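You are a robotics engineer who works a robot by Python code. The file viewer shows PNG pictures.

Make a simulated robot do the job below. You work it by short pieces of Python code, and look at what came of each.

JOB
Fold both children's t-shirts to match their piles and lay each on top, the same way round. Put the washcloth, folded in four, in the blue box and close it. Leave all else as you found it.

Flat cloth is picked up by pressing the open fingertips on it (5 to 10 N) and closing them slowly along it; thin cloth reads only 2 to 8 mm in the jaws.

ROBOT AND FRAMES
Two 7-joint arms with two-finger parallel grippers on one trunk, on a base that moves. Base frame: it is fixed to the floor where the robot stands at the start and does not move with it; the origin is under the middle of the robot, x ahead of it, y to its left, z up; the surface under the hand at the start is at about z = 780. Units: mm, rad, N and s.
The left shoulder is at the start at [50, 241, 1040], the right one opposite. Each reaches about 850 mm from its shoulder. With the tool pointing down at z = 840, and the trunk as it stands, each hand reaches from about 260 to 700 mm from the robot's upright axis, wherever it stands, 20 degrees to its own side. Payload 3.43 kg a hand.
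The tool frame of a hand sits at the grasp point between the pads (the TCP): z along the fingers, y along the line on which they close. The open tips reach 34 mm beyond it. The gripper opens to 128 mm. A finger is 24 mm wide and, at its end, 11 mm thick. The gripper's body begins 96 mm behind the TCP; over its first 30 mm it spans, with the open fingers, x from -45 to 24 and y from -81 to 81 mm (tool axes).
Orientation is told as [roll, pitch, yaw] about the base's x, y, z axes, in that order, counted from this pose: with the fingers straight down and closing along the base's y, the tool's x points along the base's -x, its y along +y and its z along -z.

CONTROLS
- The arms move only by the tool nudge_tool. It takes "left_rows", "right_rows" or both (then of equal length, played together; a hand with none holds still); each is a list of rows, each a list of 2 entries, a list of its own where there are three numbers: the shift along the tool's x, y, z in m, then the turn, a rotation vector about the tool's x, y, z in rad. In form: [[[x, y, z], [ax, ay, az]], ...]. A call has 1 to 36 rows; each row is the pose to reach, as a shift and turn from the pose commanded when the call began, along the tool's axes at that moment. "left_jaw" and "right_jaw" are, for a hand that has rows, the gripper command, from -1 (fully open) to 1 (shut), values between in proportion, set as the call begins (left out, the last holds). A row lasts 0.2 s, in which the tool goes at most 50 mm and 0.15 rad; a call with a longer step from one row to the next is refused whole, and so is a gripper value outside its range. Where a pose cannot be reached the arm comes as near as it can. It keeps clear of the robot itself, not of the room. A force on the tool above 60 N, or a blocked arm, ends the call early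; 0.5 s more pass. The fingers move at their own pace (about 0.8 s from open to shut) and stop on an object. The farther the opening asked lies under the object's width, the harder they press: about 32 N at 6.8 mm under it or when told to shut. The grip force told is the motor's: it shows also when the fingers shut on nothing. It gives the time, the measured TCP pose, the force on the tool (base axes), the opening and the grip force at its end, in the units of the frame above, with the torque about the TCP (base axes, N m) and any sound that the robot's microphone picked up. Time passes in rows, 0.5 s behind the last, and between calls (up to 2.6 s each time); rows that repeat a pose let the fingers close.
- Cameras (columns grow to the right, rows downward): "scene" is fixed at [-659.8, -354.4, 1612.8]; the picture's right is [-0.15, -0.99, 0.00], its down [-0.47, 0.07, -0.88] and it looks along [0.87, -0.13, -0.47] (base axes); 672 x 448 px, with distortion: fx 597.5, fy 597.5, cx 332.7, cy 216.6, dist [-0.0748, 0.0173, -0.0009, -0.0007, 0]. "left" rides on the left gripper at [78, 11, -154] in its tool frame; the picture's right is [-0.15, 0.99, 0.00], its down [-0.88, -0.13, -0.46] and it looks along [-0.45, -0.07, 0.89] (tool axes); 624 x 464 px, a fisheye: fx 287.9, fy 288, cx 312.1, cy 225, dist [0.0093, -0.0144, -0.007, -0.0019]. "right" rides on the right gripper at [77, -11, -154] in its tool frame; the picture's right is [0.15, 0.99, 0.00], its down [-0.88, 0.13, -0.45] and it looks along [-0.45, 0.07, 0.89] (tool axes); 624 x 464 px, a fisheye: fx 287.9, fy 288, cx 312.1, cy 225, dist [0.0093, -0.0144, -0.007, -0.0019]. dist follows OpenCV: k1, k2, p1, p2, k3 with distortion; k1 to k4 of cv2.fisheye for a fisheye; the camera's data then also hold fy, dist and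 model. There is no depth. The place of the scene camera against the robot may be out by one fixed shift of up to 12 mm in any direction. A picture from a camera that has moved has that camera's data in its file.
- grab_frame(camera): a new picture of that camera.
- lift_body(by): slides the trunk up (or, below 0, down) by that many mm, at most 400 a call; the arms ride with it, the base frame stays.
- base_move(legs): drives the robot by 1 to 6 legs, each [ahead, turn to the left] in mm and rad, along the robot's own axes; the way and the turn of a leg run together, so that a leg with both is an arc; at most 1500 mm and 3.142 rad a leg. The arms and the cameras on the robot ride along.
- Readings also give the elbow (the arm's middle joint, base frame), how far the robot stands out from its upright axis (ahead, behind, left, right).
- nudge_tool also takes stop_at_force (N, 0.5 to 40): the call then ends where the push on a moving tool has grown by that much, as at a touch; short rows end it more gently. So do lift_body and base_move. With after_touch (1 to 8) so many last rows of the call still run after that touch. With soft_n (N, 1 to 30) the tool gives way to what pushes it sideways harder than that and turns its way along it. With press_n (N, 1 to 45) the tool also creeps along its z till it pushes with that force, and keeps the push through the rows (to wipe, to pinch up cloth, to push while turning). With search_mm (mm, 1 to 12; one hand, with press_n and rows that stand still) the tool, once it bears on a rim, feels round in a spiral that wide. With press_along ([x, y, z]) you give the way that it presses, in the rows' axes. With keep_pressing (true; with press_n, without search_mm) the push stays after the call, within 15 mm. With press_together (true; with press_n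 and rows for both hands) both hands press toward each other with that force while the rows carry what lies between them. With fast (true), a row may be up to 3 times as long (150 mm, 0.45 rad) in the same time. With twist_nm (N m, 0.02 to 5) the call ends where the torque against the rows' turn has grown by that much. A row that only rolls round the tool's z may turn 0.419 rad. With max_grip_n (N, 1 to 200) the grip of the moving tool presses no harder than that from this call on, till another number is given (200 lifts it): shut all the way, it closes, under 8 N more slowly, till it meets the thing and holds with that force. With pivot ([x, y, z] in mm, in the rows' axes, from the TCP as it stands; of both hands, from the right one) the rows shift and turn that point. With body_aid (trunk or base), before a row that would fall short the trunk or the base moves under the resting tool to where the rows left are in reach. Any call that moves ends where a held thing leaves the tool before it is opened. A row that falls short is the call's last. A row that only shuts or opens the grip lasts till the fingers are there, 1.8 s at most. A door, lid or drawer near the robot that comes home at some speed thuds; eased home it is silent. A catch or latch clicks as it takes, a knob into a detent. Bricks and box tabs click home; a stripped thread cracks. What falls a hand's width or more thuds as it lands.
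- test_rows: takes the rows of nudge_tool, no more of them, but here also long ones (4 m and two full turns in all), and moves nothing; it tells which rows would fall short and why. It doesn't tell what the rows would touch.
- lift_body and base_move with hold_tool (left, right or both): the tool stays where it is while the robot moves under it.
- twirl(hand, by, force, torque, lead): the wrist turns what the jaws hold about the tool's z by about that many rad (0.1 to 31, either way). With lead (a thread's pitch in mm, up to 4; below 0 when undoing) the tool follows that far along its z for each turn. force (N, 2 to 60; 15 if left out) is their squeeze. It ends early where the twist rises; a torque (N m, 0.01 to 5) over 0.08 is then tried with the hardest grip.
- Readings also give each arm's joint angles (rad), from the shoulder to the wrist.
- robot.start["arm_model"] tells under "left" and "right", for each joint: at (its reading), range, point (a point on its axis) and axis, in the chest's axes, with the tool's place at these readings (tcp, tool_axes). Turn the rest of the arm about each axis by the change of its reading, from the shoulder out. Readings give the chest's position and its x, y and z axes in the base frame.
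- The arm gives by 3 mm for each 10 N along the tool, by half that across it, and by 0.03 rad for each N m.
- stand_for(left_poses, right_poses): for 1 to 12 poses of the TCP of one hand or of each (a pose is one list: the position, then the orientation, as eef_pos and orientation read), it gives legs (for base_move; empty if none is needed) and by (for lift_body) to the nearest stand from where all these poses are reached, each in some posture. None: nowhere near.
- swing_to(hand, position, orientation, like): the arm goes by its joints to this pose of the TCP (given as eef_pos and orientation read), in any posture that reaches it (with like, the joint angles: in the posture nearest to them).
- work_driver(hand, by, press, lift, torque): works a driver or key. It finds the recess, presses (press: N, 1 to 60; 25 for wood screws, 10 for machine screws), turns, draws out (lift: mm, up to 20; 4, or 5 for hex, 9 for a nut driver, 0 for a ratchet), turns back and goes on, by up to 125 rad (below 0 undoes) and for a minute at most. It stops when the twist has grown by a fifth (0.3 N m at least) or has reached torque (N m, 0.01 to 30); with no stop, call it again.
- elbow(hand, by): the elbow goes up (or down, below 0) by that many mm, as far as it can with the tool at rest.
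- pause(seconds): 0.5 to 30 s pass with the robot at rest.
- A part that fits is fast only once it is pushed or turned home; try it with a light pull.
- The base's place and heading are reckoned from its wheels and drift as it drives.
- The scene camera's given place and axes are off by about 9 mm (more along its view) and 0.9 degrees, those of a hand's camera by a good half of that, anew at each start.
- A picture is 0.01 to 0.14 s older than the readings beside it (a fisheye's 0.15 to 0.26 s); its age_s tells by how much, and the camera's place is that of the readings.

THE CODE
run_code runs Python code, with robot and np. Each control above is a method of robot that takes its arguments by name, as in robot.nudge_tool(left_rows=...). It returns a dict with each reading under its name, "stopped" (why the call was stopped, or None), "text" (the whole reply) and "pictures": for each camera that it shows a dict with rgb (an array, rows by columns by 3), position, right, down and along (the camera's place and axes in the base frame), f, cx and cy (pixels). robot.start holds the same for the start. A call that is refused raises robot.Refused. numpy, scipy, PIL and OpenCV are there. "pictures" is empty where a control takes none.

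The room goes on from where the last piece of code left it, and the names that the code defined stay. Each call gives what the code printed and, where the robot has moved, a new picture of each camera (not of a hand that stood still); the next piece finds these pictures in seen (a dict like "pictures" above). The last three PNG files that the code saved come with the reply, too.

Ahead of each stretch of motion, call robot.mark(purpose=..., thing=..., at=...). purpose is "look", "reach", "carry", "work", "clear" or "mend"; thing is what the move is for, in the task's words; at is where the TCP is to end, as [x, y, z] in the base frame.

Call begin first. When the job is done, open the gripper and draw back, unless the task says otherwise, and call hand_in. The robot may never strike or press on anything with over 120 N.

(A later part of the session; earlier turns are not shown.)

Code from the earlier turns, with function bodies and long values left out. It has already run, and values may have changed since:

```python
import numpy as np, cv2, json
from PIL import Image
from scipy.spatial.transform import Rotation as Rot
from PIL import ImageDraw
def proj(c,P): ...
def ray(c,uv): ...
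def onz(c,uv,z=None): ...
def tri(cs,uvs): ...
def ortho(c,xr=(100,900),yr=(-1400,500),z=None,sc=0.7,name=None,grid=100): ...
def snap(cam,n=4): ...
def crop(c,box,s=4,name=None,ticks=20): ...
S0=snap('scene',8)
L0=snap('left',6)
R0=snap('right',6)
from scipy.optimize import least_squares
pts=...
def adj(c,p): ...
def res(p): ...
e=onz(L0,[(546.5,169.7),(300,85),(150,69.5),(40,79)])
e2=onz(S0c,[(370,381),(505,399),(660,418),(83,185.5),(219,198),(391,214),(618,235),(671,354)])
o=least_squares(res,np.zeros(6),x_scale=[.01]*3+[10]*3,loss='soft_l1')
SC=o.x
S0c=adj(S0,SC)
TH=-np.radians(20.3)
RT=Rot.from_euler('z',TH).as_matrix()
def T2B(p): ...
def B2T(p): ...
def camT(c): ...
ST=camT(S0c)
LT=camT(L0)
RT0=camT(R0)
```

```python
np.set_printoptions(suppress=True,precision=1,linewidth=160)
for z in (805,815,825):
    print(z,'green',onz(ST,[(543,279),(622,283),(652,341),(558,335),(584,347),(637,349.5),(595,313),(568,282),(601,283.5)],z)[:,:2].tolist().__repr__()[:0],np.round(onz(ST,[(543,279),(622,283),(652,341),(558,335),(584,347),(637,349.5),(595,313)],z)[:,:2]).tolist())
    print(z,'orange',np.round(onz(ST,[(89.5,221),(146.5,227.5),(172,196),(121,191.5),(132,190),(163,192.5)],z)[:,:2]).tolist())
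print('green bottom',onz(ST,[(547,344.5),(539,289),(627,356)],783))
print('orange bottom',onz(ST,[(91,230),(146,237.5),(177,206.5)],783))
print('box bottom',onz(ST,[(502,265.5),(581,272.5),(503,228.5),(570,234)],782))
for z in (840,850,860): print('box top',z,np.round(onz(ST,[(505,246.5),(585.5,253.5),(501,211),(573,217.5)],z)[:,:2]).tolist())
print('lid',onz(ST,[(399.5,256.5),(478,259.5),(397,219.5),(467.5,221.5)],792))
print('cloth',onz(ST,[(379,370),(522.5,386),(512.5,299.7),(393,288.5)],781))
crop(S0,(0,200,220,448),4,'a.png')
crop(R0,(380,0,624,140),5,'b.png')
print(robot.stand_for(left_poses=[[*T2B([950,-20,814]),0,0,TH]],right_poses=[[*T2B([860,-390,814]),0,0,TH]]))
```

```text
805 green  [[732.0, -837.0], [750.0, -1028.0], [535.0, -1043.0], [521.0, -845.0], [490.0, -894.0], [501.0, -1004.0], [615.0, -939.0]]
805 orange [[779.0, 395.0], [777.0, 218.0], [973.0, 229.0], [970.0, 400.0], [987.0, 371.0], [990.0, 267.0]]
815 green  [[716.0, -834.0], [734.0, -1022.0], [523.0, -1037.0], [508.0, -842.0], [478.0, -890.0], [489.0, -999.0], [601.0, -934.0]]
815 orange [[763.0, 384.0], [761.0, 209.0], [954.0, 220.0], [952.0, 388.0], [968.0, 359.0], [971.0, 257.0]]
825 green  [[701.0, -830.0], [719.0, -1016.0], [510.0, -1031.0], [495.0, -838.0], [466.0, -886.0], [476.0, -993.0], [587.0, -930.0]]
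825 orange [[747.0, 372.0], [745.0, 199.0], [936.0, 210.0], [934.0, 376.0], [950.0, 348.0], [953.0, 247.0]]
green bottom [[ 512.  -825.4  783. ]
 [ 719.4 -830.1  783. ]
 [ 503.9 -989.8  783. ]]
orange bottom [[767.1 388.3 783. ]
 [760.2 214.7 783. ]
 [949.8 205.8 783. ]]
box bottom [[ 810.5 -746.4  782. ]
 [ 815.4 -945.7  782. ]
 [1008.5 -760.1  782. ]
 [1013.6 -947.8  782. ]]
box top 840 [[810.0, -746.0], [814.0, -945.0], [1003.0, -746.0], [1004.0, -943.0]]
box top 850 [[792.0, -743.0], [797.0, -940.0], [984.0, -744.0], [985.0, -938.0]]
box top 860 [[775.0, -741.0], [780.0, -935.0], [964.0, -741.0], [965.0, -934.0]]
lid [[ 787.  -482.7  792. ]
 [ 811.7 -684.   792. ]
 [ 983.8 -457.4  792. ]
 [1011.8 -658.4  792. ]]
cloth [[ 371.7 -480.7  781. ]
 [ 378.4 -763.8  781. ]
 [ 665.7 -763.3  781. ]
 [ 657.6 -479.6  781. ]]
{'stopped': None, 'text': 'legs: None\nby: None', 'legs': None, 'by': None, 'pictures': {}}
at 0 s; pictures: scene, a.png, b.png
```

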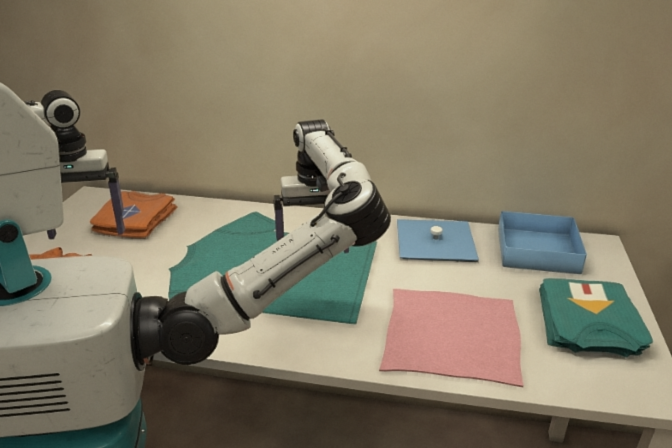

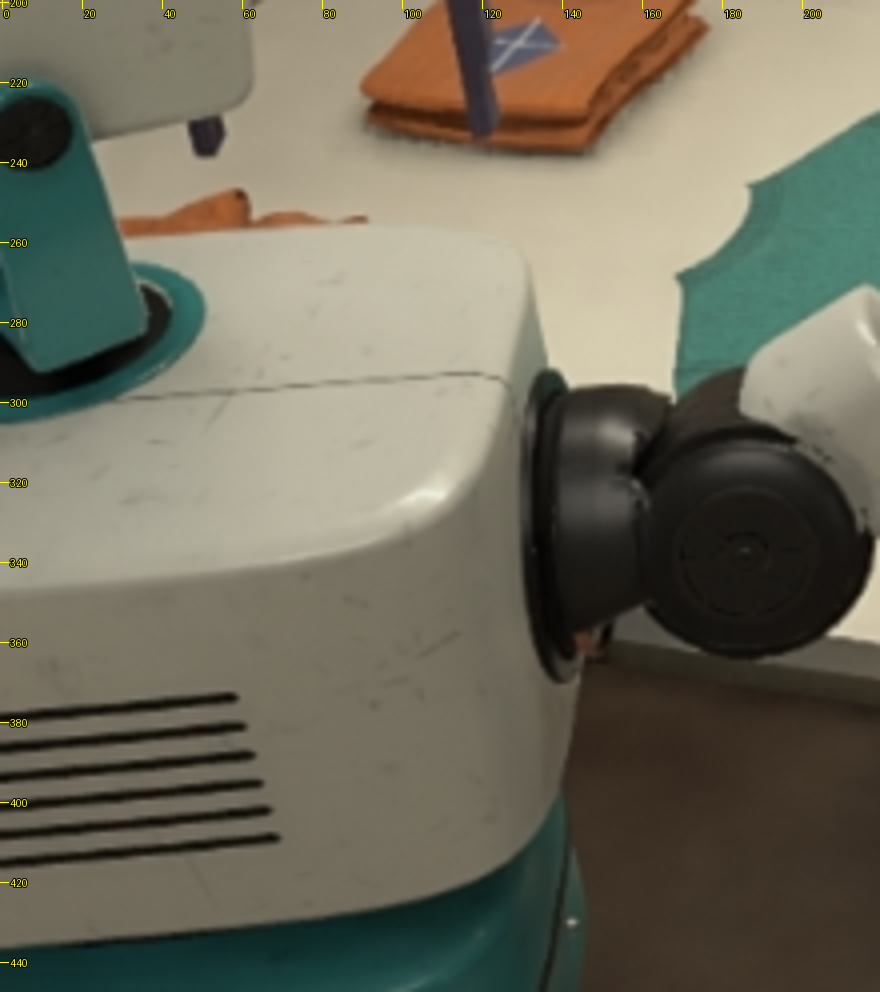

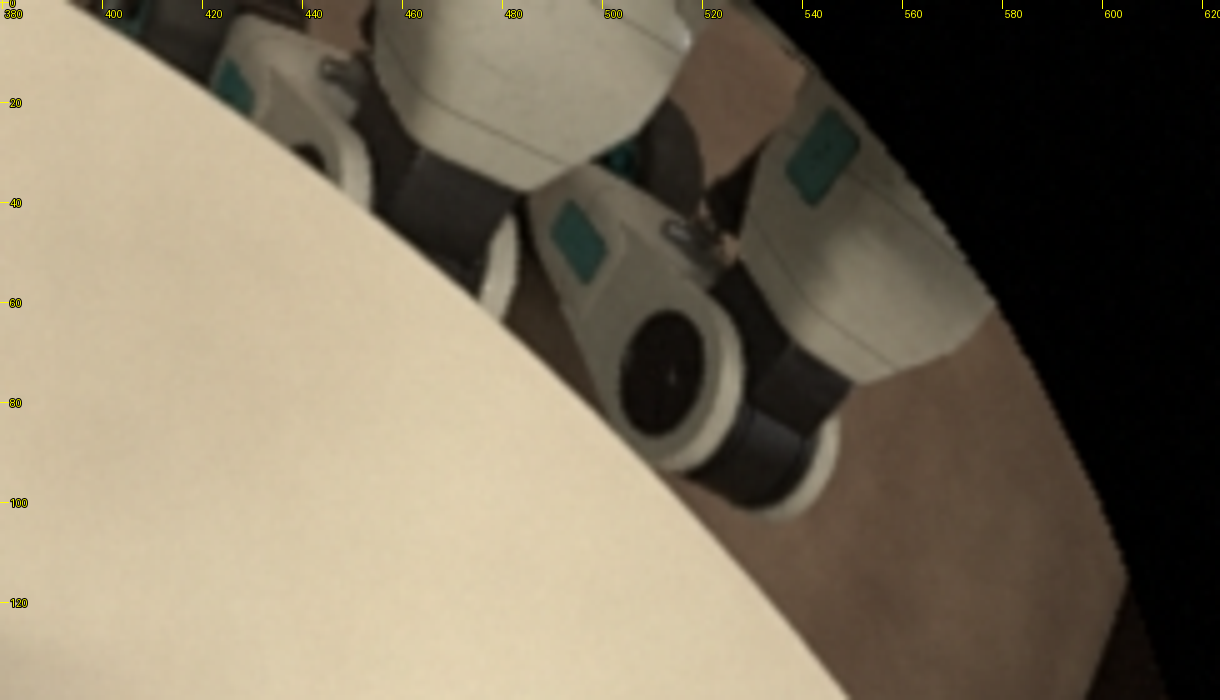

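```python
print(tri([L0,R0],[(346,12),(528,85)]), tri([L0,R0],[(249,27),(462,52)]))
def pose(p,pitch=0,yaw=0): return [*T2B(p),0,pitch,TH+yaw]
for u in (700,750,800,850,900,950):
    for pit in (0,-0.5):
        r=robot.stand_for(left_poses=[pose([u,-20,814],pit)],right_poses=[pose([u,-390,814],pit)])
        print(u,pit,r['legs'],r['by'])
```

```text
(array([151.8, 126. , 386.6]), [2.8475391466947553, 2.847539146694755]) (array([ 153.3, -131.6,  402.9]), [6.305960915495775, 6.305960915495782])
700 0 [[0.0, -1.326], [309.2, 0.0], [0.0, 1.065]] 0.0
700 -0.5 [[0.0, -1.25], [237.2, 0.0], [0.0, 1.25]] 0.0
750 0 [[0.0, -0.785], [212.1, 0.0], [0.0, 0.524]] 100.0
750 -0.5 [[0.0, -1.25], [237.2, 0.0], [0.0, 0.988]] 0.0
800 0 None None
800 -0.5 [[0.0, -1.326], [309.2, 0.0], [0.0, 1.065]] 0.0
850 0 None None
850 -0.5 [[0.0, -1.326], [309.2, 0.0], [0.0, 1.065]] 0.0
900 0 None None
900 -0.5 [[0.0, -1.374], [382.4, 0.0], [0.0, 1.112]] 100.0
950 0 None None
950 -0.5 None None
at 0 s; pictures: scene
```

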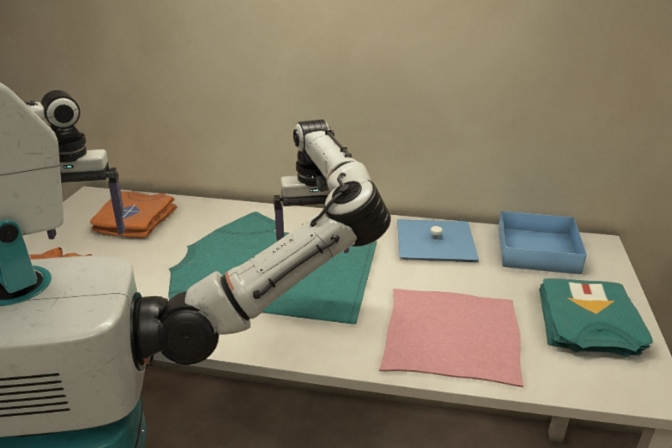

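```python
AM=robot.start['arm_model']
def rodr(a,t):
    K=np.array([[0,-a[2],a[1]],[a[2],0,-a[0]],[-a[1],a[0],0]]);return np.eye(3)+np.sin(t)*K+(1-np.cos(t))*K@K
ARM={}
for h in AM:
    m=AM[h];ax=np.array(m['axis']);ax/=np.linalg.norm(ax,axis=1,keepdims=True)
    ARM[h]=dict(at=np.array(m['at']),rng=np.array(m['range']),pt=np.array(m['point']),ax=ax,tcp=np.array(m['tcp']),R=np.array(m['tool_axes']).T)
def fk(h,q,jac=False):
    m=ARM[h];R=np.eye(3);t=np.zeros(3);P=[];A=[]
    for i in range(7):
        p=m['pt'][i];P.append(R@p+t);A.append(R@m['ax'][i])
        Ri=rodr(m['ax'][i],q[i]-m['at'][i]);t=t+R@(p-Ri@p);R=R@Ri
    p=R@m['tcp']+t;Rt=R@m['R'];P=np.array(P);A=np.array(A)
    if jac: return p,Rt,np.vstack([np.cross(A,p-P).T,A.T]),P
    return p,Rt,P
def ik(h,p,R,q0,it=80,mar=0.05):
    m=ARM[h];q=np.array(q0,float);lo=m['rng'][:,0]+mar;hi=m['rng'][:,1]-mar
    for i in range(it):
        pp,RR,J,P=fk(h,q,True)
        e=np.concatenate([(p-pp)/300,Rot.from_matrix(R@RR.T).as_rotvec()])
        if np.linalg.norm(e)<1e-3: break
        J=J.copy();J[:3]/=300
        for k in range(2):
            dq=J.T@np.linalg.solve(J@J.T+1e-3*np.eye(6),e)
            sat=((q<=lo)&(dq<0))|((q>=hi)&(dq>0));J[:,sat]=0
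        n=np.abs(dq).max()
        if n>0.3:dq*=0.3/n
        q=np.clip(q+dq,lo,hi)
    return q,np.linalg.norm(e[:3])*300,np.linalg.norm(e[3:])
RD=np.diag([-1.,1,-1])
def Rrpy(r,p,y): return Rot.from_euler('xyz',[r,p,y]).as_matrix()@RD
for h in ARM:
    P=ARM[h]['pt'];print(h,np.linalg.norm(P[3]-P[1]),np.linalg.norm(P[5]-P[3]),np.linalg.norm(ARM[h]['tcp']-P[5]))
    best=0
    for q4 in np.linspace(0.04,2.5,12):
        q=ARM[h]['at'].copy();q[3]=q4;_,_,P=fk(h,q);print(round(q4,2),round(np.linalg.norm(P[5]-P[1])),end=' | ')
    print()
q0=ARM['right']['at']
for pit in (0,-0.3,-0.5,-0.7,-0.9):
    out=[]
    for x in range(500,900,10):
        q,ep,er=ik('right',np.array([x,-190,780+34*np.cos(pit)-1040.]),Rrpy(0,pit,0),q0)
        if ep<1 and er<.01: out.append(x)
    print(pit,max(out), 'tip',max(out)-34*np.sin(pit))
```

```text
left 310.60066001217706 300.63106958529755 236.00076271063193
0.04 611 | 0.26 610 | 0.49 602 | 0.71 586 | 0.93 563 | 1.16 532 | 1.38 496 | 1.61 453 | 1.83 404 | 2.05 350 | 2.28 292 | 2.5 231 | 
right 310.60787176116446 300.7151476065015 236.00288133834297
0.04 611 | 0.26 610 | 0.49 602 | 0.71 586 | 0.93 563 | 1.16 532 | 1.38 496 | 1.61 453 | 1.83 404 | 2.05 350 | 2.28 292 | 2.5 230 | 
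Traceback (most recent call last):
  File "code8", line 45, in <module>
    print(pit,max(out), 'tip',max(out)-34*np.sin(pit))
              ~~~^^^^^
ValueError: max() iterable argument is empty
at 0 s; pictures: none, as the robot has not moved
```

```python
p,R,P=fk('right',q0);print(p,R.round(3))
print(ik('right',np.array([500,-190,-226.]),Rrpy(0,0,0),q0))
print(ik('right',np.array([450,-450,-126.]),Rrpy(0,0,0),q0))
print(RD, Rrpy(0,0,0))
```

```text
[ 413.7 -477.   -79.8] [[-1. -0. -0.]
 [-0.  1. -0.]
 [ 0. -0. -1.]]
(array([-1.1,  2.5,  1. ,  1.7,  1.9, -1.2,  0.9]), np.float64(12.823549563832694), np.float64(0.03160951940817931))
(array([-0.5,  2.2,  0.4,  1.5,  2.1, -1.4,  0.2]), np.float64(0.10636489888546258), np.float64(0.00015030147452051528))
[[-1.  0.  0.]
 [ 0.  1.  0.]
 [ 0.  0. -1.]] [[-1.  0.  0.]
 [ 0.  1.  0.]
 [ 0.  0. -1.]]
at 0 s; pictures: none, as the robot has not moved
```

```python
np.set_printoptions(suppress=True,precision=2,linewidth=170)
rng=np.random.default_rng(0)
def allik(h,p,R,n=40):
    out=[]
    for i in range(n):
        r=ARM[h]['rng'];q,ep,er=ik(h,np.array(p,float),R,rng.uniform(r[:,0],r[:,1]),it=60)
        if ep<1 and er<.01:
            P=fk(h,q)[2];mar=np.minimum(q-r[:,0],r[:,1]-q);mar[3]=9
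            out.append((mar.min(),q,P[3]))
    return sorted(out,key=lambda a:-a[0])
for h,y in(('right',-190),('left',190)):
  for x in (350,600):
    print(h,x)
    for m,q,e in allik(h,[x,y,-226],Rrpy(0,0,0))[:7]: print('  ',round(m,2),q,e.round())
```

```text
right 350
   0.29 [ 2.23  0.76 -2.28  2.23  1.83 -1.13  1.25] [ 245. -443.  133.]
   0.23 [ 1.31  0.88 -1.24  2.23  1.51 -1.77  1.31] [ 255. -469.  -49.]
   0.19 [ 1.25  0.87 -1.17  2.23 -1.65  1.81 -1.83] [ 255. -467.  -60.]
   0.13 [ 1.17  0.85 -1.08  2.23  1.47 -1.87  1.3 ] [ 255. -461.  -77.]
   0.12 [ 2.36  0.65 -2.45  2.23 -1.22  0.98 -1.95] [ 239. -419.  170.]
   0.08 [-0.78  2.48  0.7   2.23  1.92 -0.99  1.2 ] [ 240. -420.  169.]
   0.06 [ 1.08  0.81 -0.98  2.23  1.43 -1.94  1.29] [ 254. -454.  -97.]
right 600
   0.52 [ 1.81  0.36 -2.05  1.02  1.97 -1.37  0.56] [ 340. -333.   62.]
   0.48 [ 1.83  0.35 -2.09  1.02  2.01 -1.35  0.56] [ 340. -330.   66.]
   0.48 [ 1.83  0.35 -2.09  1.02  2.01 -1.35  0.56] [ 340. -330.   66.]
   0.42 [ 1.59  0.41 -1.57  1.02  1.58 -1.59  0.61] [ 343. -346.    5.]
   0.42 [ 1.83  0.34 -2.1   1.02 -1.12  1.35 -2.59] [ 340. -330.   68.]
   0.41 [ 1.85  0.33 -2.14  1.02 -1.08  1.33 -2.6 ] [ 340. -327.   73.]
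   0.37 [ 1.87  0.32 -2.2   1.02 -1.03  1.31 -2.61] [ 339. -323.   78.]
left 350
   0.57 [ 1.99  0.86 -2.    2.23  1.72 -1.33  1.29] [250. 465.  79.]
   0.51 [ 1.73  0.91 -1.71  2.23 -1.5   1.5  -1.83] [253. 474.  30.]
   0.26 [ 1.35  0.89 -1.29  2.23 -1.61  1.74 -1.83] [255. 471. -41.]
   0.26 [ 1.35  0.89 -1.28  2.23 -1.61  1.74 -1.83] [255. 471. -41.]
   0.2 [ 1.26  0.88 -1.19  2.23 -1.64  1.8  -1.83] [255. 467. -57.]
   0.09 [ 1.11  0.82 -1.01  2.23  1.44 -1.92  1.3 ] [254. 457. -90.]
   0.08 [-0.78  2.49  0.7   2.23  1.92 -0.99  1.2 ] [239. 420. 169.]
left 600
   0.48 [ 1.83  0.35 -2.08  1.02  2.01 -1.36  0.56] [340. 330.  66.]
   0.48 [ 1.65  0.4  -1.69  1.02  1.68 -1.53  0.61] [342. 344.  20.]
   0.43 [ 1.8   0.36 -2.02  1.02 -1.19  1.38 -2.57] [341. 334.  59.]
   0.41 [ 1.58  0.41 -1.54  1.02 -1.58  1.6  -2.53] [343. 345.   2.]
   0.39 [ 1.55  0.41 -1.49  1.02 -1.62  1.62 -2.53] [343. 345.  -4.]
   0.23 [ 1.39  0.37 -1.14  1.02 -1.91  1.78 -2.56] [342. 335. -46.]
   0.18 [ 1.34  0.34 -1.04  1.02 -2.    1.82 -2.58] [342. 330. -57.]
at 0 s; pictures: none, as the robot has not moved
```

```python
def standT(r):
    if r['legs'] is None: return None
    x=y=h=0
    for a,t in r['legs']:
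        if abs(t)<1e-6: x+=a*np.cos(h);y+=a*np.sin(h)
        else: x+=a/t*(np.sin(h+t)-np.sin(h));y+=a/t*(np.cos(h)-np.cos(h+t));h+=t
    return B2T([x,y,0])[:2].round(),round(h-TH,2),r['by']
for v in (-100,-300,200):
  for u in (780,820,860,900,940):
    print(u,v,standT(robot.stand_for(left_poses=[pose([u,v,814],0)])))
def ony(c,uv,y):
    d=ray(c,uv);t=(y-c['position'][1])/d[:,1];return c['position']+d*t[:,None]
print(ony(S0c,[(128,265),(112,326),(140,398),(146,430),(186,337),(120,415)],-165))
```

```text
780 -100 (array([ 122., -115.]), np.float64(-0.69), 0.0)
820 -100 (array([ 96., -44.]), np.float64(-1.22), 0.0)
860 -100 (array([ 148., -185.]), np.float64(-1.22), -100.0)
900 -100 (array([ 148., -185.]), np.float64(-1.22), -100.0)
940 -100 (array([ 148., -185.]), np.float64(-1.22), -100.0)
780 -300 (array([ 130., -352.]), np.float64(-0.69), 0.0)
820 -300 (array([ 148., -185.]), np.float64(-1.22), -100.0)
860 -300 (array([ 148., -185.]), np.float64(-1.22), -100.0)
900 -300 (array([ 148., -185.]), np.float64(-1.22), -100.0)
940 -300 (array([1464., -498.]), np.float64(0.35), 0.0)
780 200 (array([115., 122.]), np.float64(-0.69), 0.0)
820 200 (array([115., 122.]), np.float64(-1.22), 0.0)
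860 200 (array([115., 122.]), np.float64(-1.22), 0.0)
900 200 (array([141.,  52.]), np.float64(-1.22), -100.0)
940 200 (array([141.,  52.]), np.float64(-1.22), -100.0)
[[  61.58 -165.   1154.36]
 [ -84.17 -165.   1159.88]
 [ -28.38 -165.    981.34]
 [ -34.91 -165.    921.33]
 [ 536.27 -165.    625.3 ]
 [-137.57 -165.   1062.8 ]]
at 0 s; pictures: scene
```

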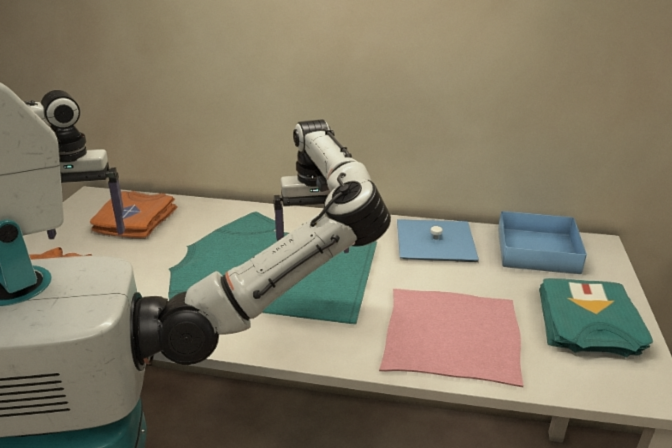

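```python
from scipy.spatial.transform import Slerp, RotationSpline
from scipy.interpolate import CubicSpline, PchipInterpolator
ST8=dict(robot.start)
def upd(r):
    for k,v in r.items():
        if k not in('pictures',): ST8[k]=v
    return r
def cur(h):
    "TCP pose in table frame"
    return B2T(ST8[h+'_eef_pos']), RT.T@Rrpy(*ST8[h+'_orientation'])
def tip(h):
    p,R=cur(h);return p+34*R[:,2]
def O(pitch=0,yaw=0,roll=0): return Rrpy(roll,pitch,yaw)
def TP(t,R): return np.array(t,float)-34*R[:,2],R      # pose from fingertip point
def jaw(w): return float(np.clip(1-2*w/128,-1,1))
def torows(h,poses):
    p0,R0=cur(h)
    return [[(R0.T@(p-p0)/1000).tolist(),Rot.from_matrix(R0.T@R).as_rotvec().tolist()] for p,R in poses]
def dense(start,wps,N=400):
    "smooth curve (of the fingertips) through waypoints; returns fn(s) and needed lengths"
    W=[start]+list(wps);P=np.array([p+34*R[:,2] for p,R in W]);Rs=Rot.from_matrix([R for p,R in W])
    d=np.linalg.norm(np.diff(P,axis=0),axis=1);a=(Rs[:-1].inv()*Rs[1:]).magnitude()
    t=np.concatenate([[0],np.cumsum(np.maximum(np.hypot(d,a*250),1e-3))]);t/=t[-1]
    f=PchipInterpolator(t,P);sl=Slerp(t,Rs)
    s=np.linspace(0,1,N);Q=f(s);RR=sl(s);M=RR.as_matrix()
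    return Q-34*M[:,:,2],RR
def timed(curves,step=40,astep=0.12,n=None,ease=True):
    "common timing for one or two dense curves"
    c=np.max([np.maximum(np.linalg.norm(np.diff(Q,axis=0),axis=1)/step,(RR[:-1].inv()*RR[1:]).magnitude()/astep) for Q,RR in curves],0)+1e-9
    C=np.concatenate([[0],np.cumsum(c)]);L=C[-1]
    if n is None: n=int(np.ceil(L+(2 if ease else 0)))
    w=np.ones(n)
    if ease and n>=4: w[0]=w[-1]=0.35;w[1]=w[-2]=0.75
    k=np.interp(np.cumsum(w)/w.sum()*L,C,np.arange(len(C)))
    out=[]
    for Q,RR in curves:
        idx=np.arange(len(Q));M=Slerp(idx,RR)(np.clip(k,0,len(Q)-1)).as_matrix()
        out.append([(np.array([np.interp(kk,idx,Q[:,j]) for j in range(3)]),M[i]) for i,kk in enumerate(k)])
    return out
def plan(left=None,right=None,step=40,astep=0.12,n=None,hold=0):
    hs=[(h,w) for h,w in(('left',left),('right',right)) if w is not None]
    seq=timed([dense(cur(h),w) for h,w in hs],step,astep,n)
    return {h+'_rows':torows(h,s+[s[-1]]*hold) for (h,w),s in zip(hs,seq)}
def show(r=None):
    if r is not None and r.get('stopped'): print('STOPPED:',r['stopped'])
    if r is not None:
        known=('time_s','left_','right_','trunk travel','robot x','stands out','chest ')
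        for l in r['text'].split('\n'):
            if l.strip() and not l.startswith(known): print('  >',l)
    for h in('left','right'):
        p,R=cur(h);e=Rot.from_matrix(R@RD).as_euler('xyz')
        print(h,'tip',tip(h).round(1),'rpy',e,'w',ST8[h+'_grip_width'],'g',ST8[h+'_grasp_force'],'F',B2T(ST8[h+'_contact_force']).round(1),'q',np.array(ST8[h+'_joint angles']))
    x,y,hh=ST8['robot x, y, heading'];print('base',B2T([x,y,0])[:2].round(),round(hh-TH,3),'chest z',ST8['chest position'][2],'t',ST8['time_s'])
PIC={}
def go(left=None,right=None,lj=None,rj=None,step=40,astep=0.12,n=None,hold=0,test=False,quiet=False,**kw):
    a=plan(left,right,step,astep,n,hold)
    if test:
        print(len(list(a.values())[0]),'rows:',robot.test_rows(**a)['text']);return
    if lj is not None:a['left_jaw']=jaw(lj)
    if rj is not None:a['right_jaw']=jaw(rj)
    r=upd(robot.nudge_tool(**a,**kw))
    for k,c in r['pictures'].items(): PIC[k]=c
    if not quiet or r.get('stopped'): show(r)
    return r
def mark(purpose,thing,at): robot.mark(purpose=purpose,thing=thing,at=[float(x) for x in T2B(at)])
def baseT():
    x,y,hh=ST8['robot x, y, heading'];return np.array([*B2T([x,y,0])[:2],hh-TH])
def R2T(p,R=None,b=None):
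    b=baseT() if b is None else b;Z=Rot.from_euler('z',b[2]).as_matrix();q=Z@np.array(p,float)+[b[0],b[1],0]
    return q if R is None else (q,Z@R)
def T2C(p,R,b=None,cz=None):
    b=baseT() if b is None else b;cz=ST8['chest position'][2] if cz is None else cz
    Z=Rot.from_euler('z',b[2]).as_matrix();return Z.T@(np.array(p)-[b[0],b[1],cz]),Z.T@R
QN=np.array([1.85,0.45,-2.0,1.3,1.95,-1.35,0.7])
def chk(h,pose,b=None,cz=None,q0=None):
    p,R=T2C(*pose,b,cz);q,ep,er=ik(h,p,R,QN if q0 is None else q0);return q,round(ep,1),round(er,3),fk(h,q)[2][3].round()
def swing(h,pose,like=None):
    p,R=pose;e=Rot.from_matrix(RT@R@RD).as_euler('xyz')
    kw={} if like is None else dict(like=[float(x) for x in like])
    r=upd(robot.swing_to(hand=h,position=T2B(p).tolist(),orientation=e.tolist(),**kw));show(r);return r
def vT(cam,n=3):
    c=snap(cam,n)
    return camT(adj(c,SC) if cam=='scene' else c)
bA=np.array([170,-205,-0.09])
for h,t,pt in(('left',[945,-50,782],-.45),('right',[855,-392,782],-.45),('left',[435,-50,782],0),('right',[528,-392,782],0),('left',[430,-50,782],.3),('left',[750,-50,800],-.3)):
    print(h,t,chk(h,TP(t,O(pt)),bA))
lp=R2T([520,200,1010],O(-.3,0.09));rp=R2T([500,-170,1010],O(-.3,0.09))
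print(chk('left',lp),chk('right',rp))
go(left=[lp],test=True)
```

```text
left [945, -50, 782] (array([ 1.68,  0.24, -2.  ,  0.64,  1.74, -1.02,  0.51]), np.float64(0.0), np.float64(0.0), array([355., 297.,  24.]))
right [855, -392, 782] (array([ 1.78,  0.28, -2.04,  1.09,  1.64, -0.96,  0.75]), np.float64(0.0), np.float64(0.0), array([ 348., -311.,   54.]))
left [435, -50, 782] (array([ 2.13,  0.8 , -2.09,  2.46,  1.8 , -1.24,  1.61]), np.float64(19.1), np.float64(0.05), array([249., 451., 113.]))
right [528, -392, 782] (array([ 2.05,  0.68, -2.07,  2.11,  1.8 , -1.23,  1.21]), np.float64(0.0), np.float64(0.0), array([ 278., -423.,  107.]))
left [430, -50, 782] (array([ 2.04,  0.85, -2.09,  2.32,  2.01, -1.3 ,  1.37]), np.float64(0.0), np.float64(0.0), array([249., 461.,  91.]))
left [750, -50, 800] (array([ 2.01,  0.64, -2.13,  1.68,  1.63, -1.12,  1.09]), np.float64(0.0), np.float64(0.0), array([289., 412., 101.]))
(array([ 2.3 ,  0.65, -1.95,  1.63,  1.89, -1.47,  0.98]), np.float64(0.2), np.float64(0.0), array([248., 414., 166.])) (array([ 2.29,  0.65, -1.91,  1.7 ,  1.91, -1.44,  0.89]), np.float64(0.0), np.float64(0.0), array([ 248., -413.,  166.]))
8 rows: every row is in reach
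at 0 s; pictures: scene
```

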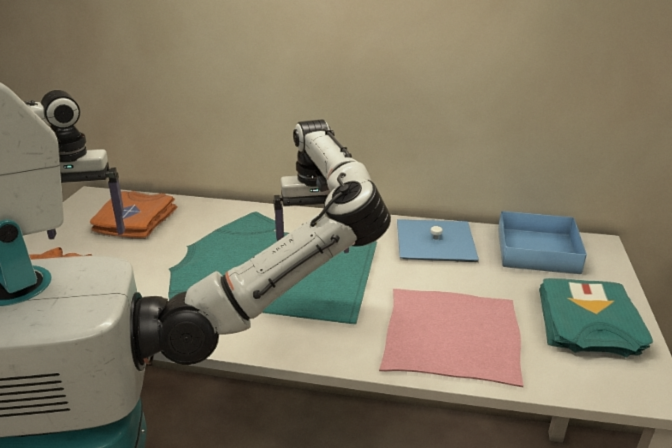

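```python
mark('reach','green t-shirt',lp[0])
go(left=[lp],lj=40)
L1=vT('left',4)
mark('reach','green t-shirt',rp[0])
swing('right',rp,like=[2.1,0.68,-1.95,1.7,1.85,-1.4,0.9])
ortho(L1,xr=(330,1080),yr=(-200,650),sc=1.2,name='a.png')
```

```text
> left joints allow a turn about the tool's z of: [4.014, -2.269]
left tip [428.5 374.3 977. ] rpy [-0.   -0.29  0.44] w 40.2 g 0.0 F [ 0.1 -1.6  1.8] q [ 2.23  0.67 -1.86  1.61  1.84 -1.52  0.98]
right tip [ 553.5 -304.   925.8] rpy [-0.    0.    0.36] w 127.9 g 0.2 F [-1.   1.1 -0.3] q [-0.32  2.07  0.38  1.57  2.04 -1.59  0.17]
base [1. 2.] 0.353 chest z 1039.3 t 2.1
left tip [428.3 373.7 977.4] rpy [-0.   -0.3   0.44] w 40.2 g 0.1 F [-0.3 -0.6  2.9] q [ 2.23  0.67 -1.86  1.62  1.83 -1.52  0.99]
right tip [537.8  19.5 977.7] rpy [ 0.   -0.3   0.45] w 127.9 g 0.0 F [-0.1  0.7 -0.8] q [ 2.21  0.66 -1.79  1.69  1.85 -1.51  0.9 ]
base [1. 2.] 0.353 chest z 1039.4 t 7.3
at 7 s; pictures: scene, right, left, a.png
```

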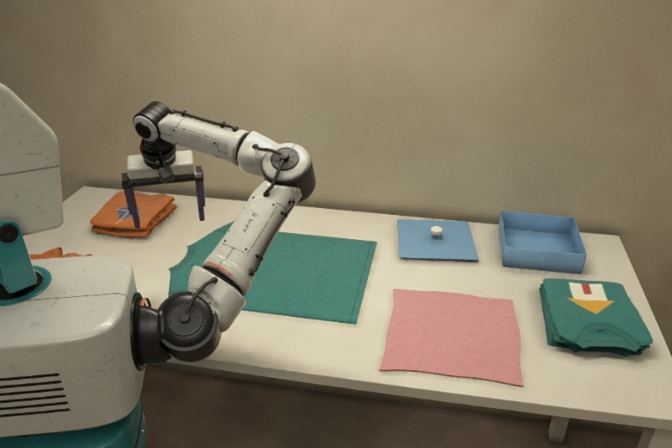

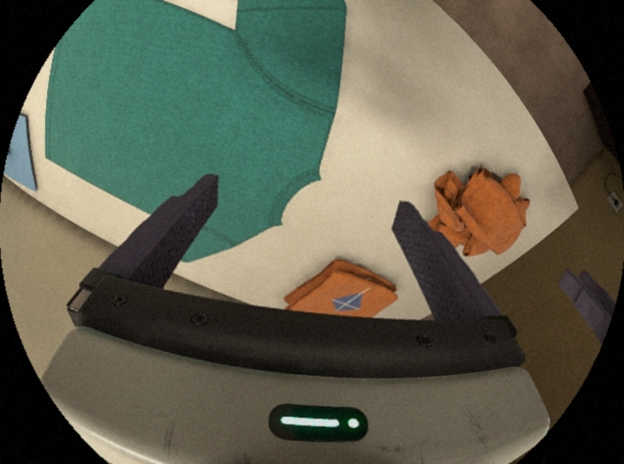

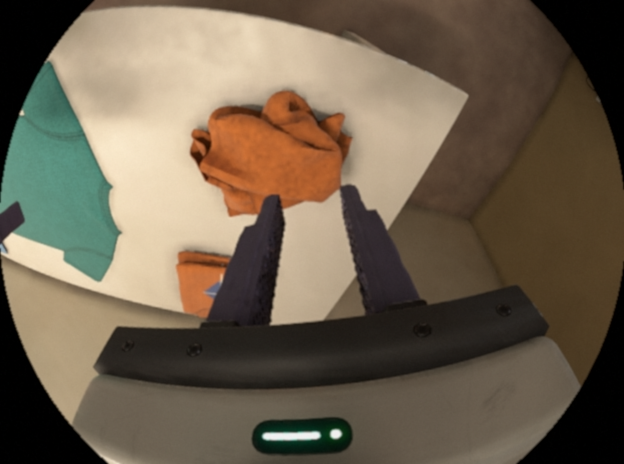

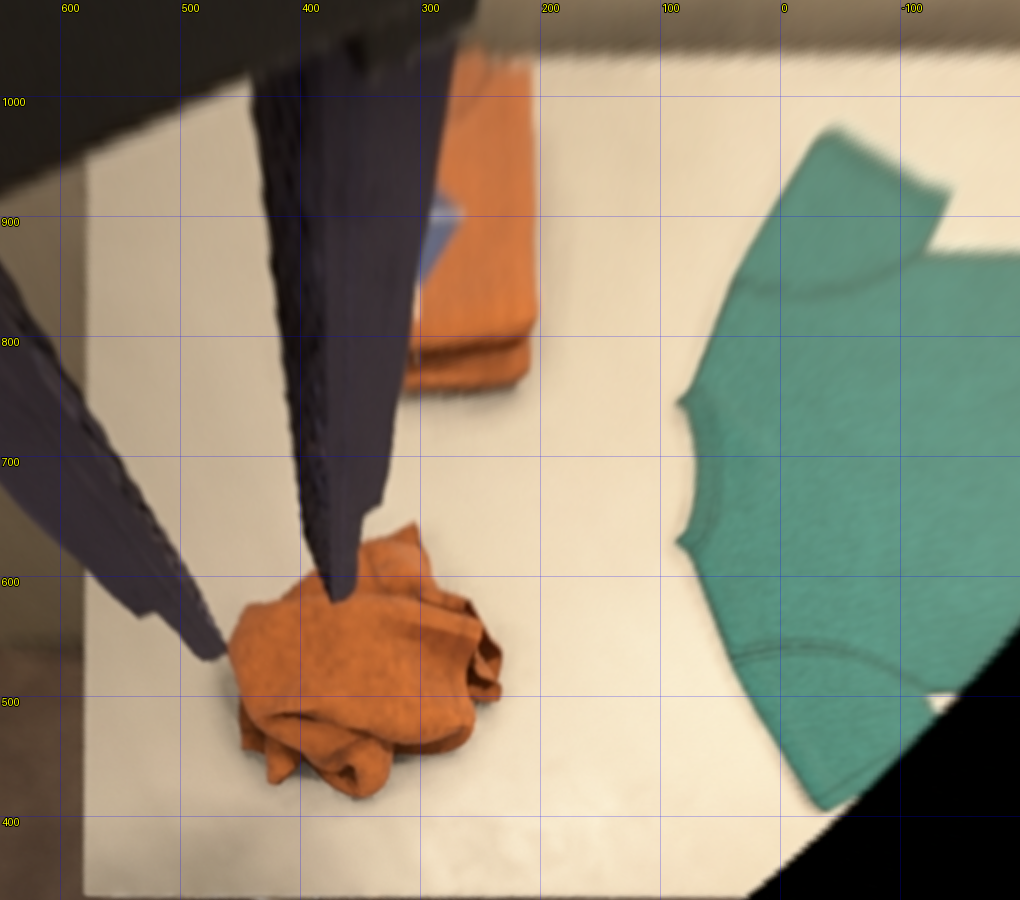

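```python
R1=vT('right',5);S1=vT('scene',6)
print('room',onz(L1,[(470,220),(573,55),(410,208)],0))
crop(R1,(270,240,420,330),7,'a.png',10)
crop(S1,(80,180,190,250),9,'b.png',10)
ortho(R1,xr=(330,1080),yr=(-500,650),sc=1.0,name='c.png')
```

```text
room [[1039.1  1625.04    0.  ]
 [-191.81 1648.73    0.  ]
 [1070.45 1174.95    0.  ]]
at 7 s; pictures: a.png, b.png, c.png
```

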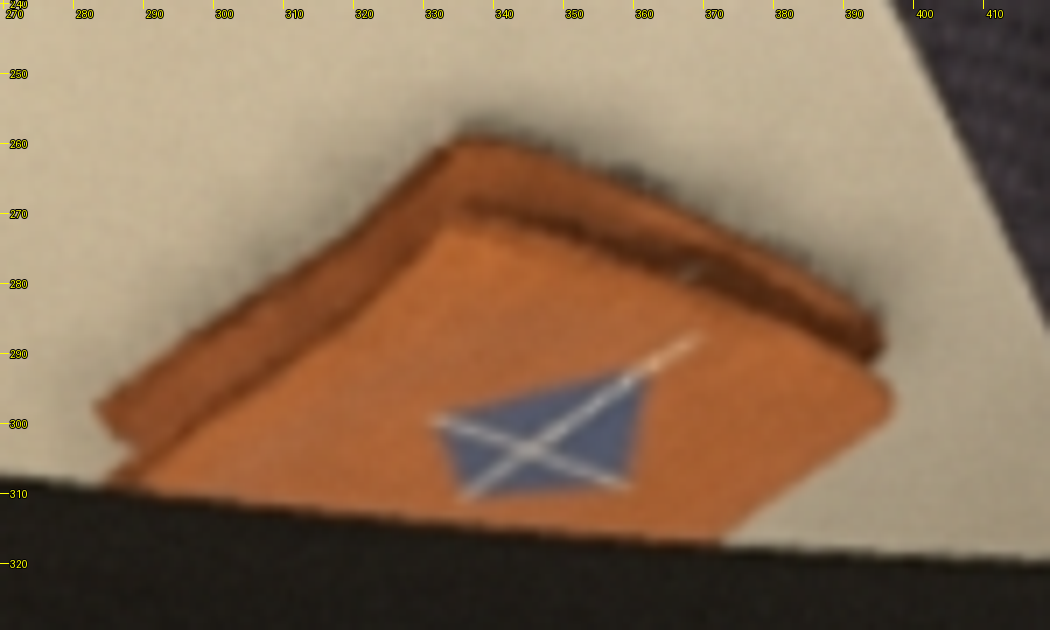

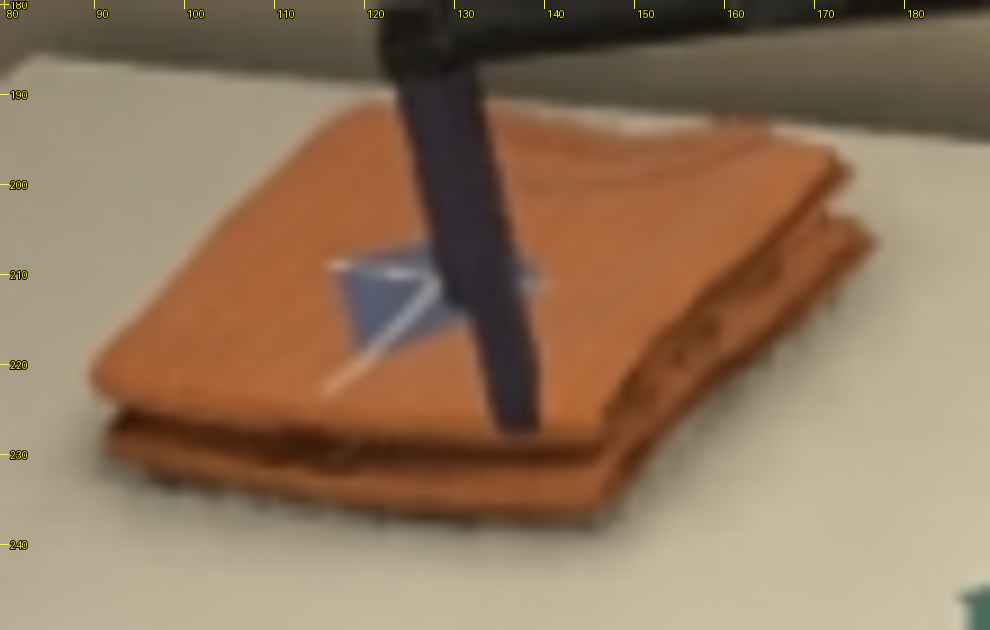

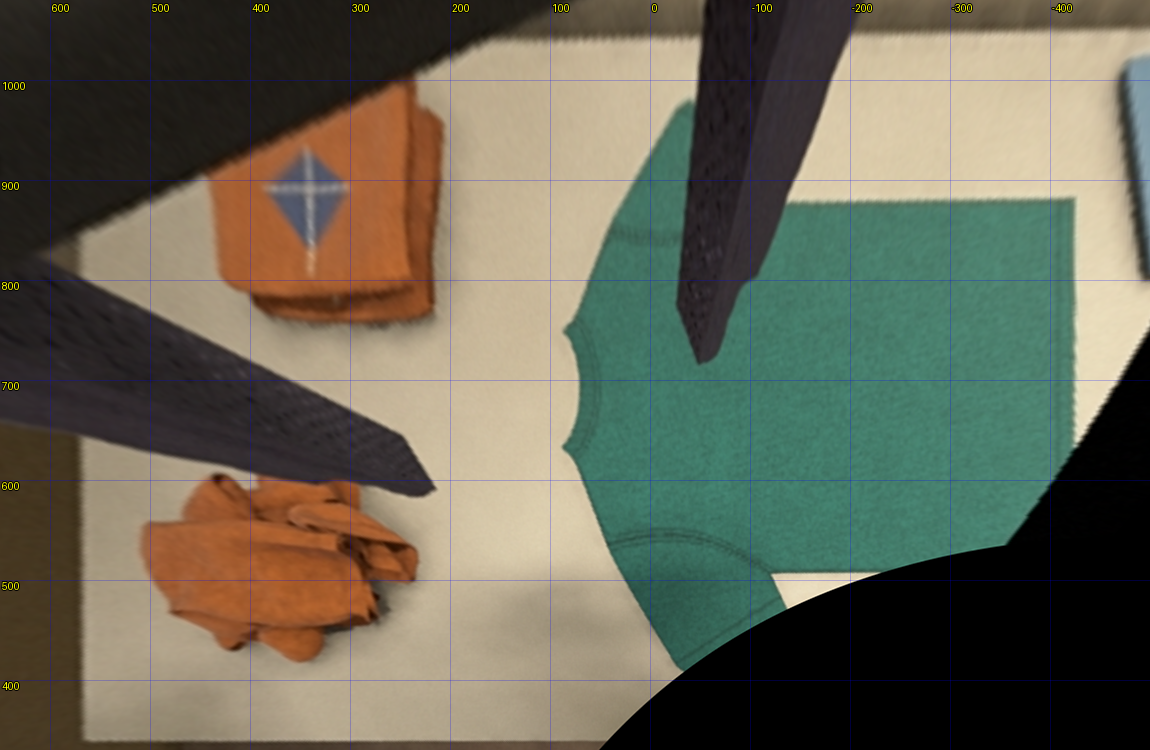

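```python
def drive(legs,**kw):
    r=upd(robot.base_move(legs=[[float(a),float(b)] for a,b in legs],**kw));show(r);return r
def arc_legs(goal,h0,b=None):
    "turn to h0, go straight, finish on an arc"
    b=baseT() if b is None else b;d=np.array(goal[:2])-b[:2];th=goal[2]-h0;m=h0+th/2
    a,c=np.linalg.solve(np.array([[np.cos(h0),np.cos(m)],[np.sin(h0),np.sin(m)]]),d)
    return [[0,h0-b[2]],[a,0],[c*(th/2)/np.sin(th/2),th]]
legs=arc_legs(bA,-1.25);print(legs)
mark('reach','green t-shirt',R2T([520,200,1010],b=bA))
drive(legs)
L2=vT('left');R2=vT('right');S2=vT('scene')
ortho(L2,xr=(330,1080),yr=(-600,300),sc=1.1,name='a.png');ortho(R2,xr=(330,1080),yr=(-1100,200),sc=1.0,name='b.png')
```

```text
[[0, np.float64(-1.603301838154849)], [np.float64(103.9262167333919), 0], [np.float64(184.30271963101683), np.float64(1.16)]]
left tip [711.  -73.6 977.3] rpy [-0.   -0.3  -0.02] w 40.2 g 0.1 F [-0.8  0.1  1.5] q [ 2.23  0.67 -1.85  1.62  1.83 -1.52  0.99]
right tip [ 650.  -439.1  977.2] rpy [ 0.   -0.3  -0.02] w 127.9 g 0.1 F [ 0.4  1.  -0.7] q [ 2.2   0.67 -1.79  1.69  1.85 -1.51  0.9 ]
base [ 159. -216.] -0.113 chest z 1039.4 t 15.5
at 16 s; pictures: scene, right, left, a.png, b.png
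```

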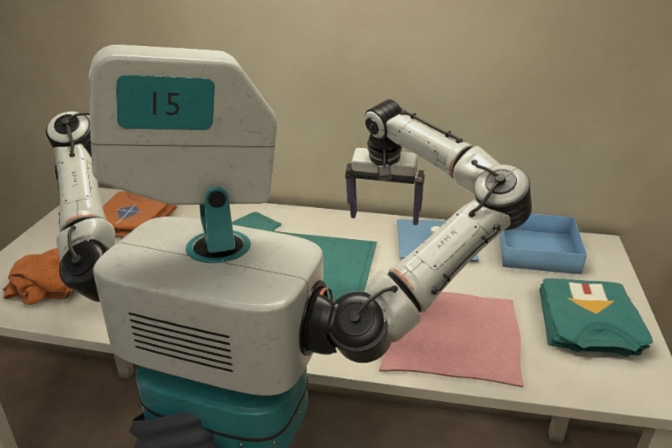

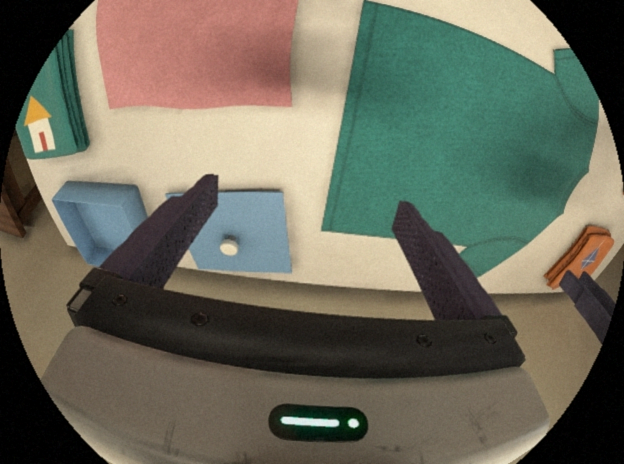

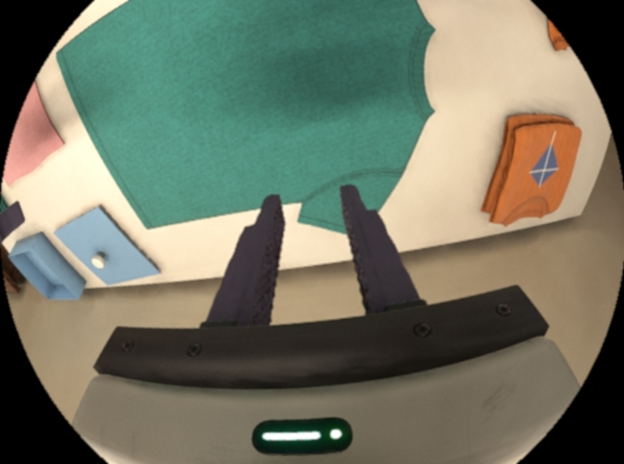

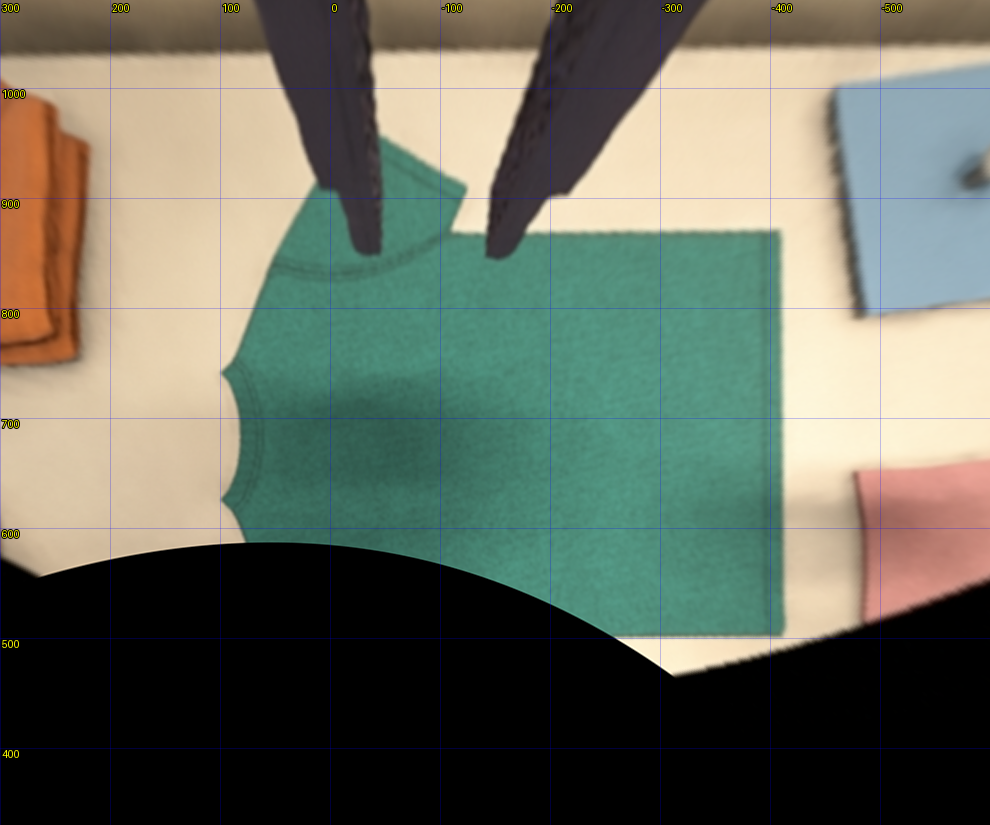

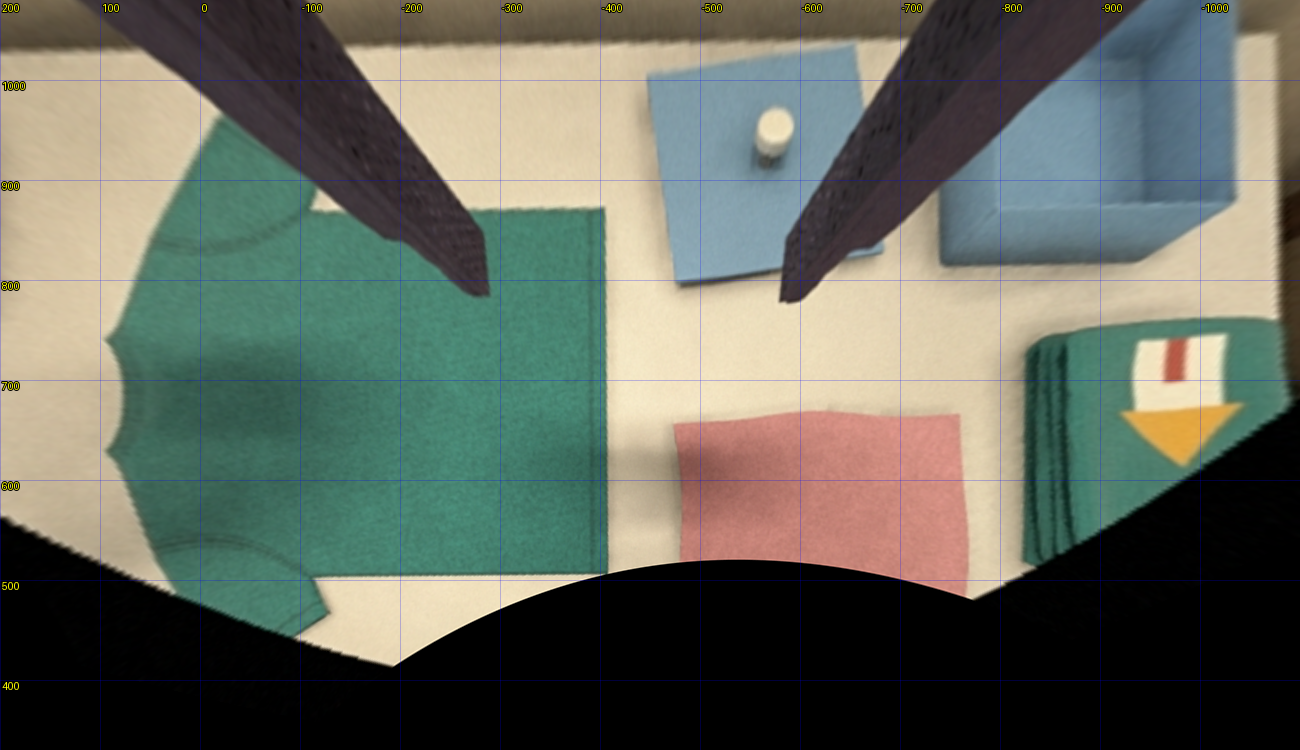

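```python
crop(R2,(0,20,150,280),4,'a.png',10)
crop(L2,(470,100,600,235),7,'b.png',10)
print('roof',tri([S2,R2],[(595.3,313),(31,95)]))
for h,t,pt in(('left',[938,-42,782],-.5),('left',[938,-42,782],-.55),('right',[850,-378,782],-.45),('right',[850,-378,782],-.5)):
    print(h,t,chk(h,TP(t,O(pt))))
```

```text
roof (array([ 606.31, -936.64,  809.96]), [0.9435043558751086, 0.9435043558751124])
left [938, -42, 782] (array([ 1.71,  0.37, -2.03,  0.81,  1.67, -0.94,  0.61]), np.float64(0.1), np.float64(0.0), array([344., 337.,  32.]))
left [938, -42, 782] (array([ 1.73,  0.41, -2.07,  0.92,  1.6 , -0.88,  0.7 ]), np.float64(0.1), np.float64(0.0), array([339., 348.,  37.]))
right [850, -378, 782] (array([ 1.76,  0.17, -2.02,  0.98,  1.66, -0.98,  0.73]), np.float64(0.0), np.float64(0.0), array([ 355., -276.,   48.]))
right [850, -378, 782] (array([ 1.78,  0.2 , -2.05,  1.07,  1.6 , -0.92,  0.82]), np.float64(0.0), np.float64(0.0), array([ 353., -286.,   53.]))
at 16 s; pictures: a.png, b.png
```

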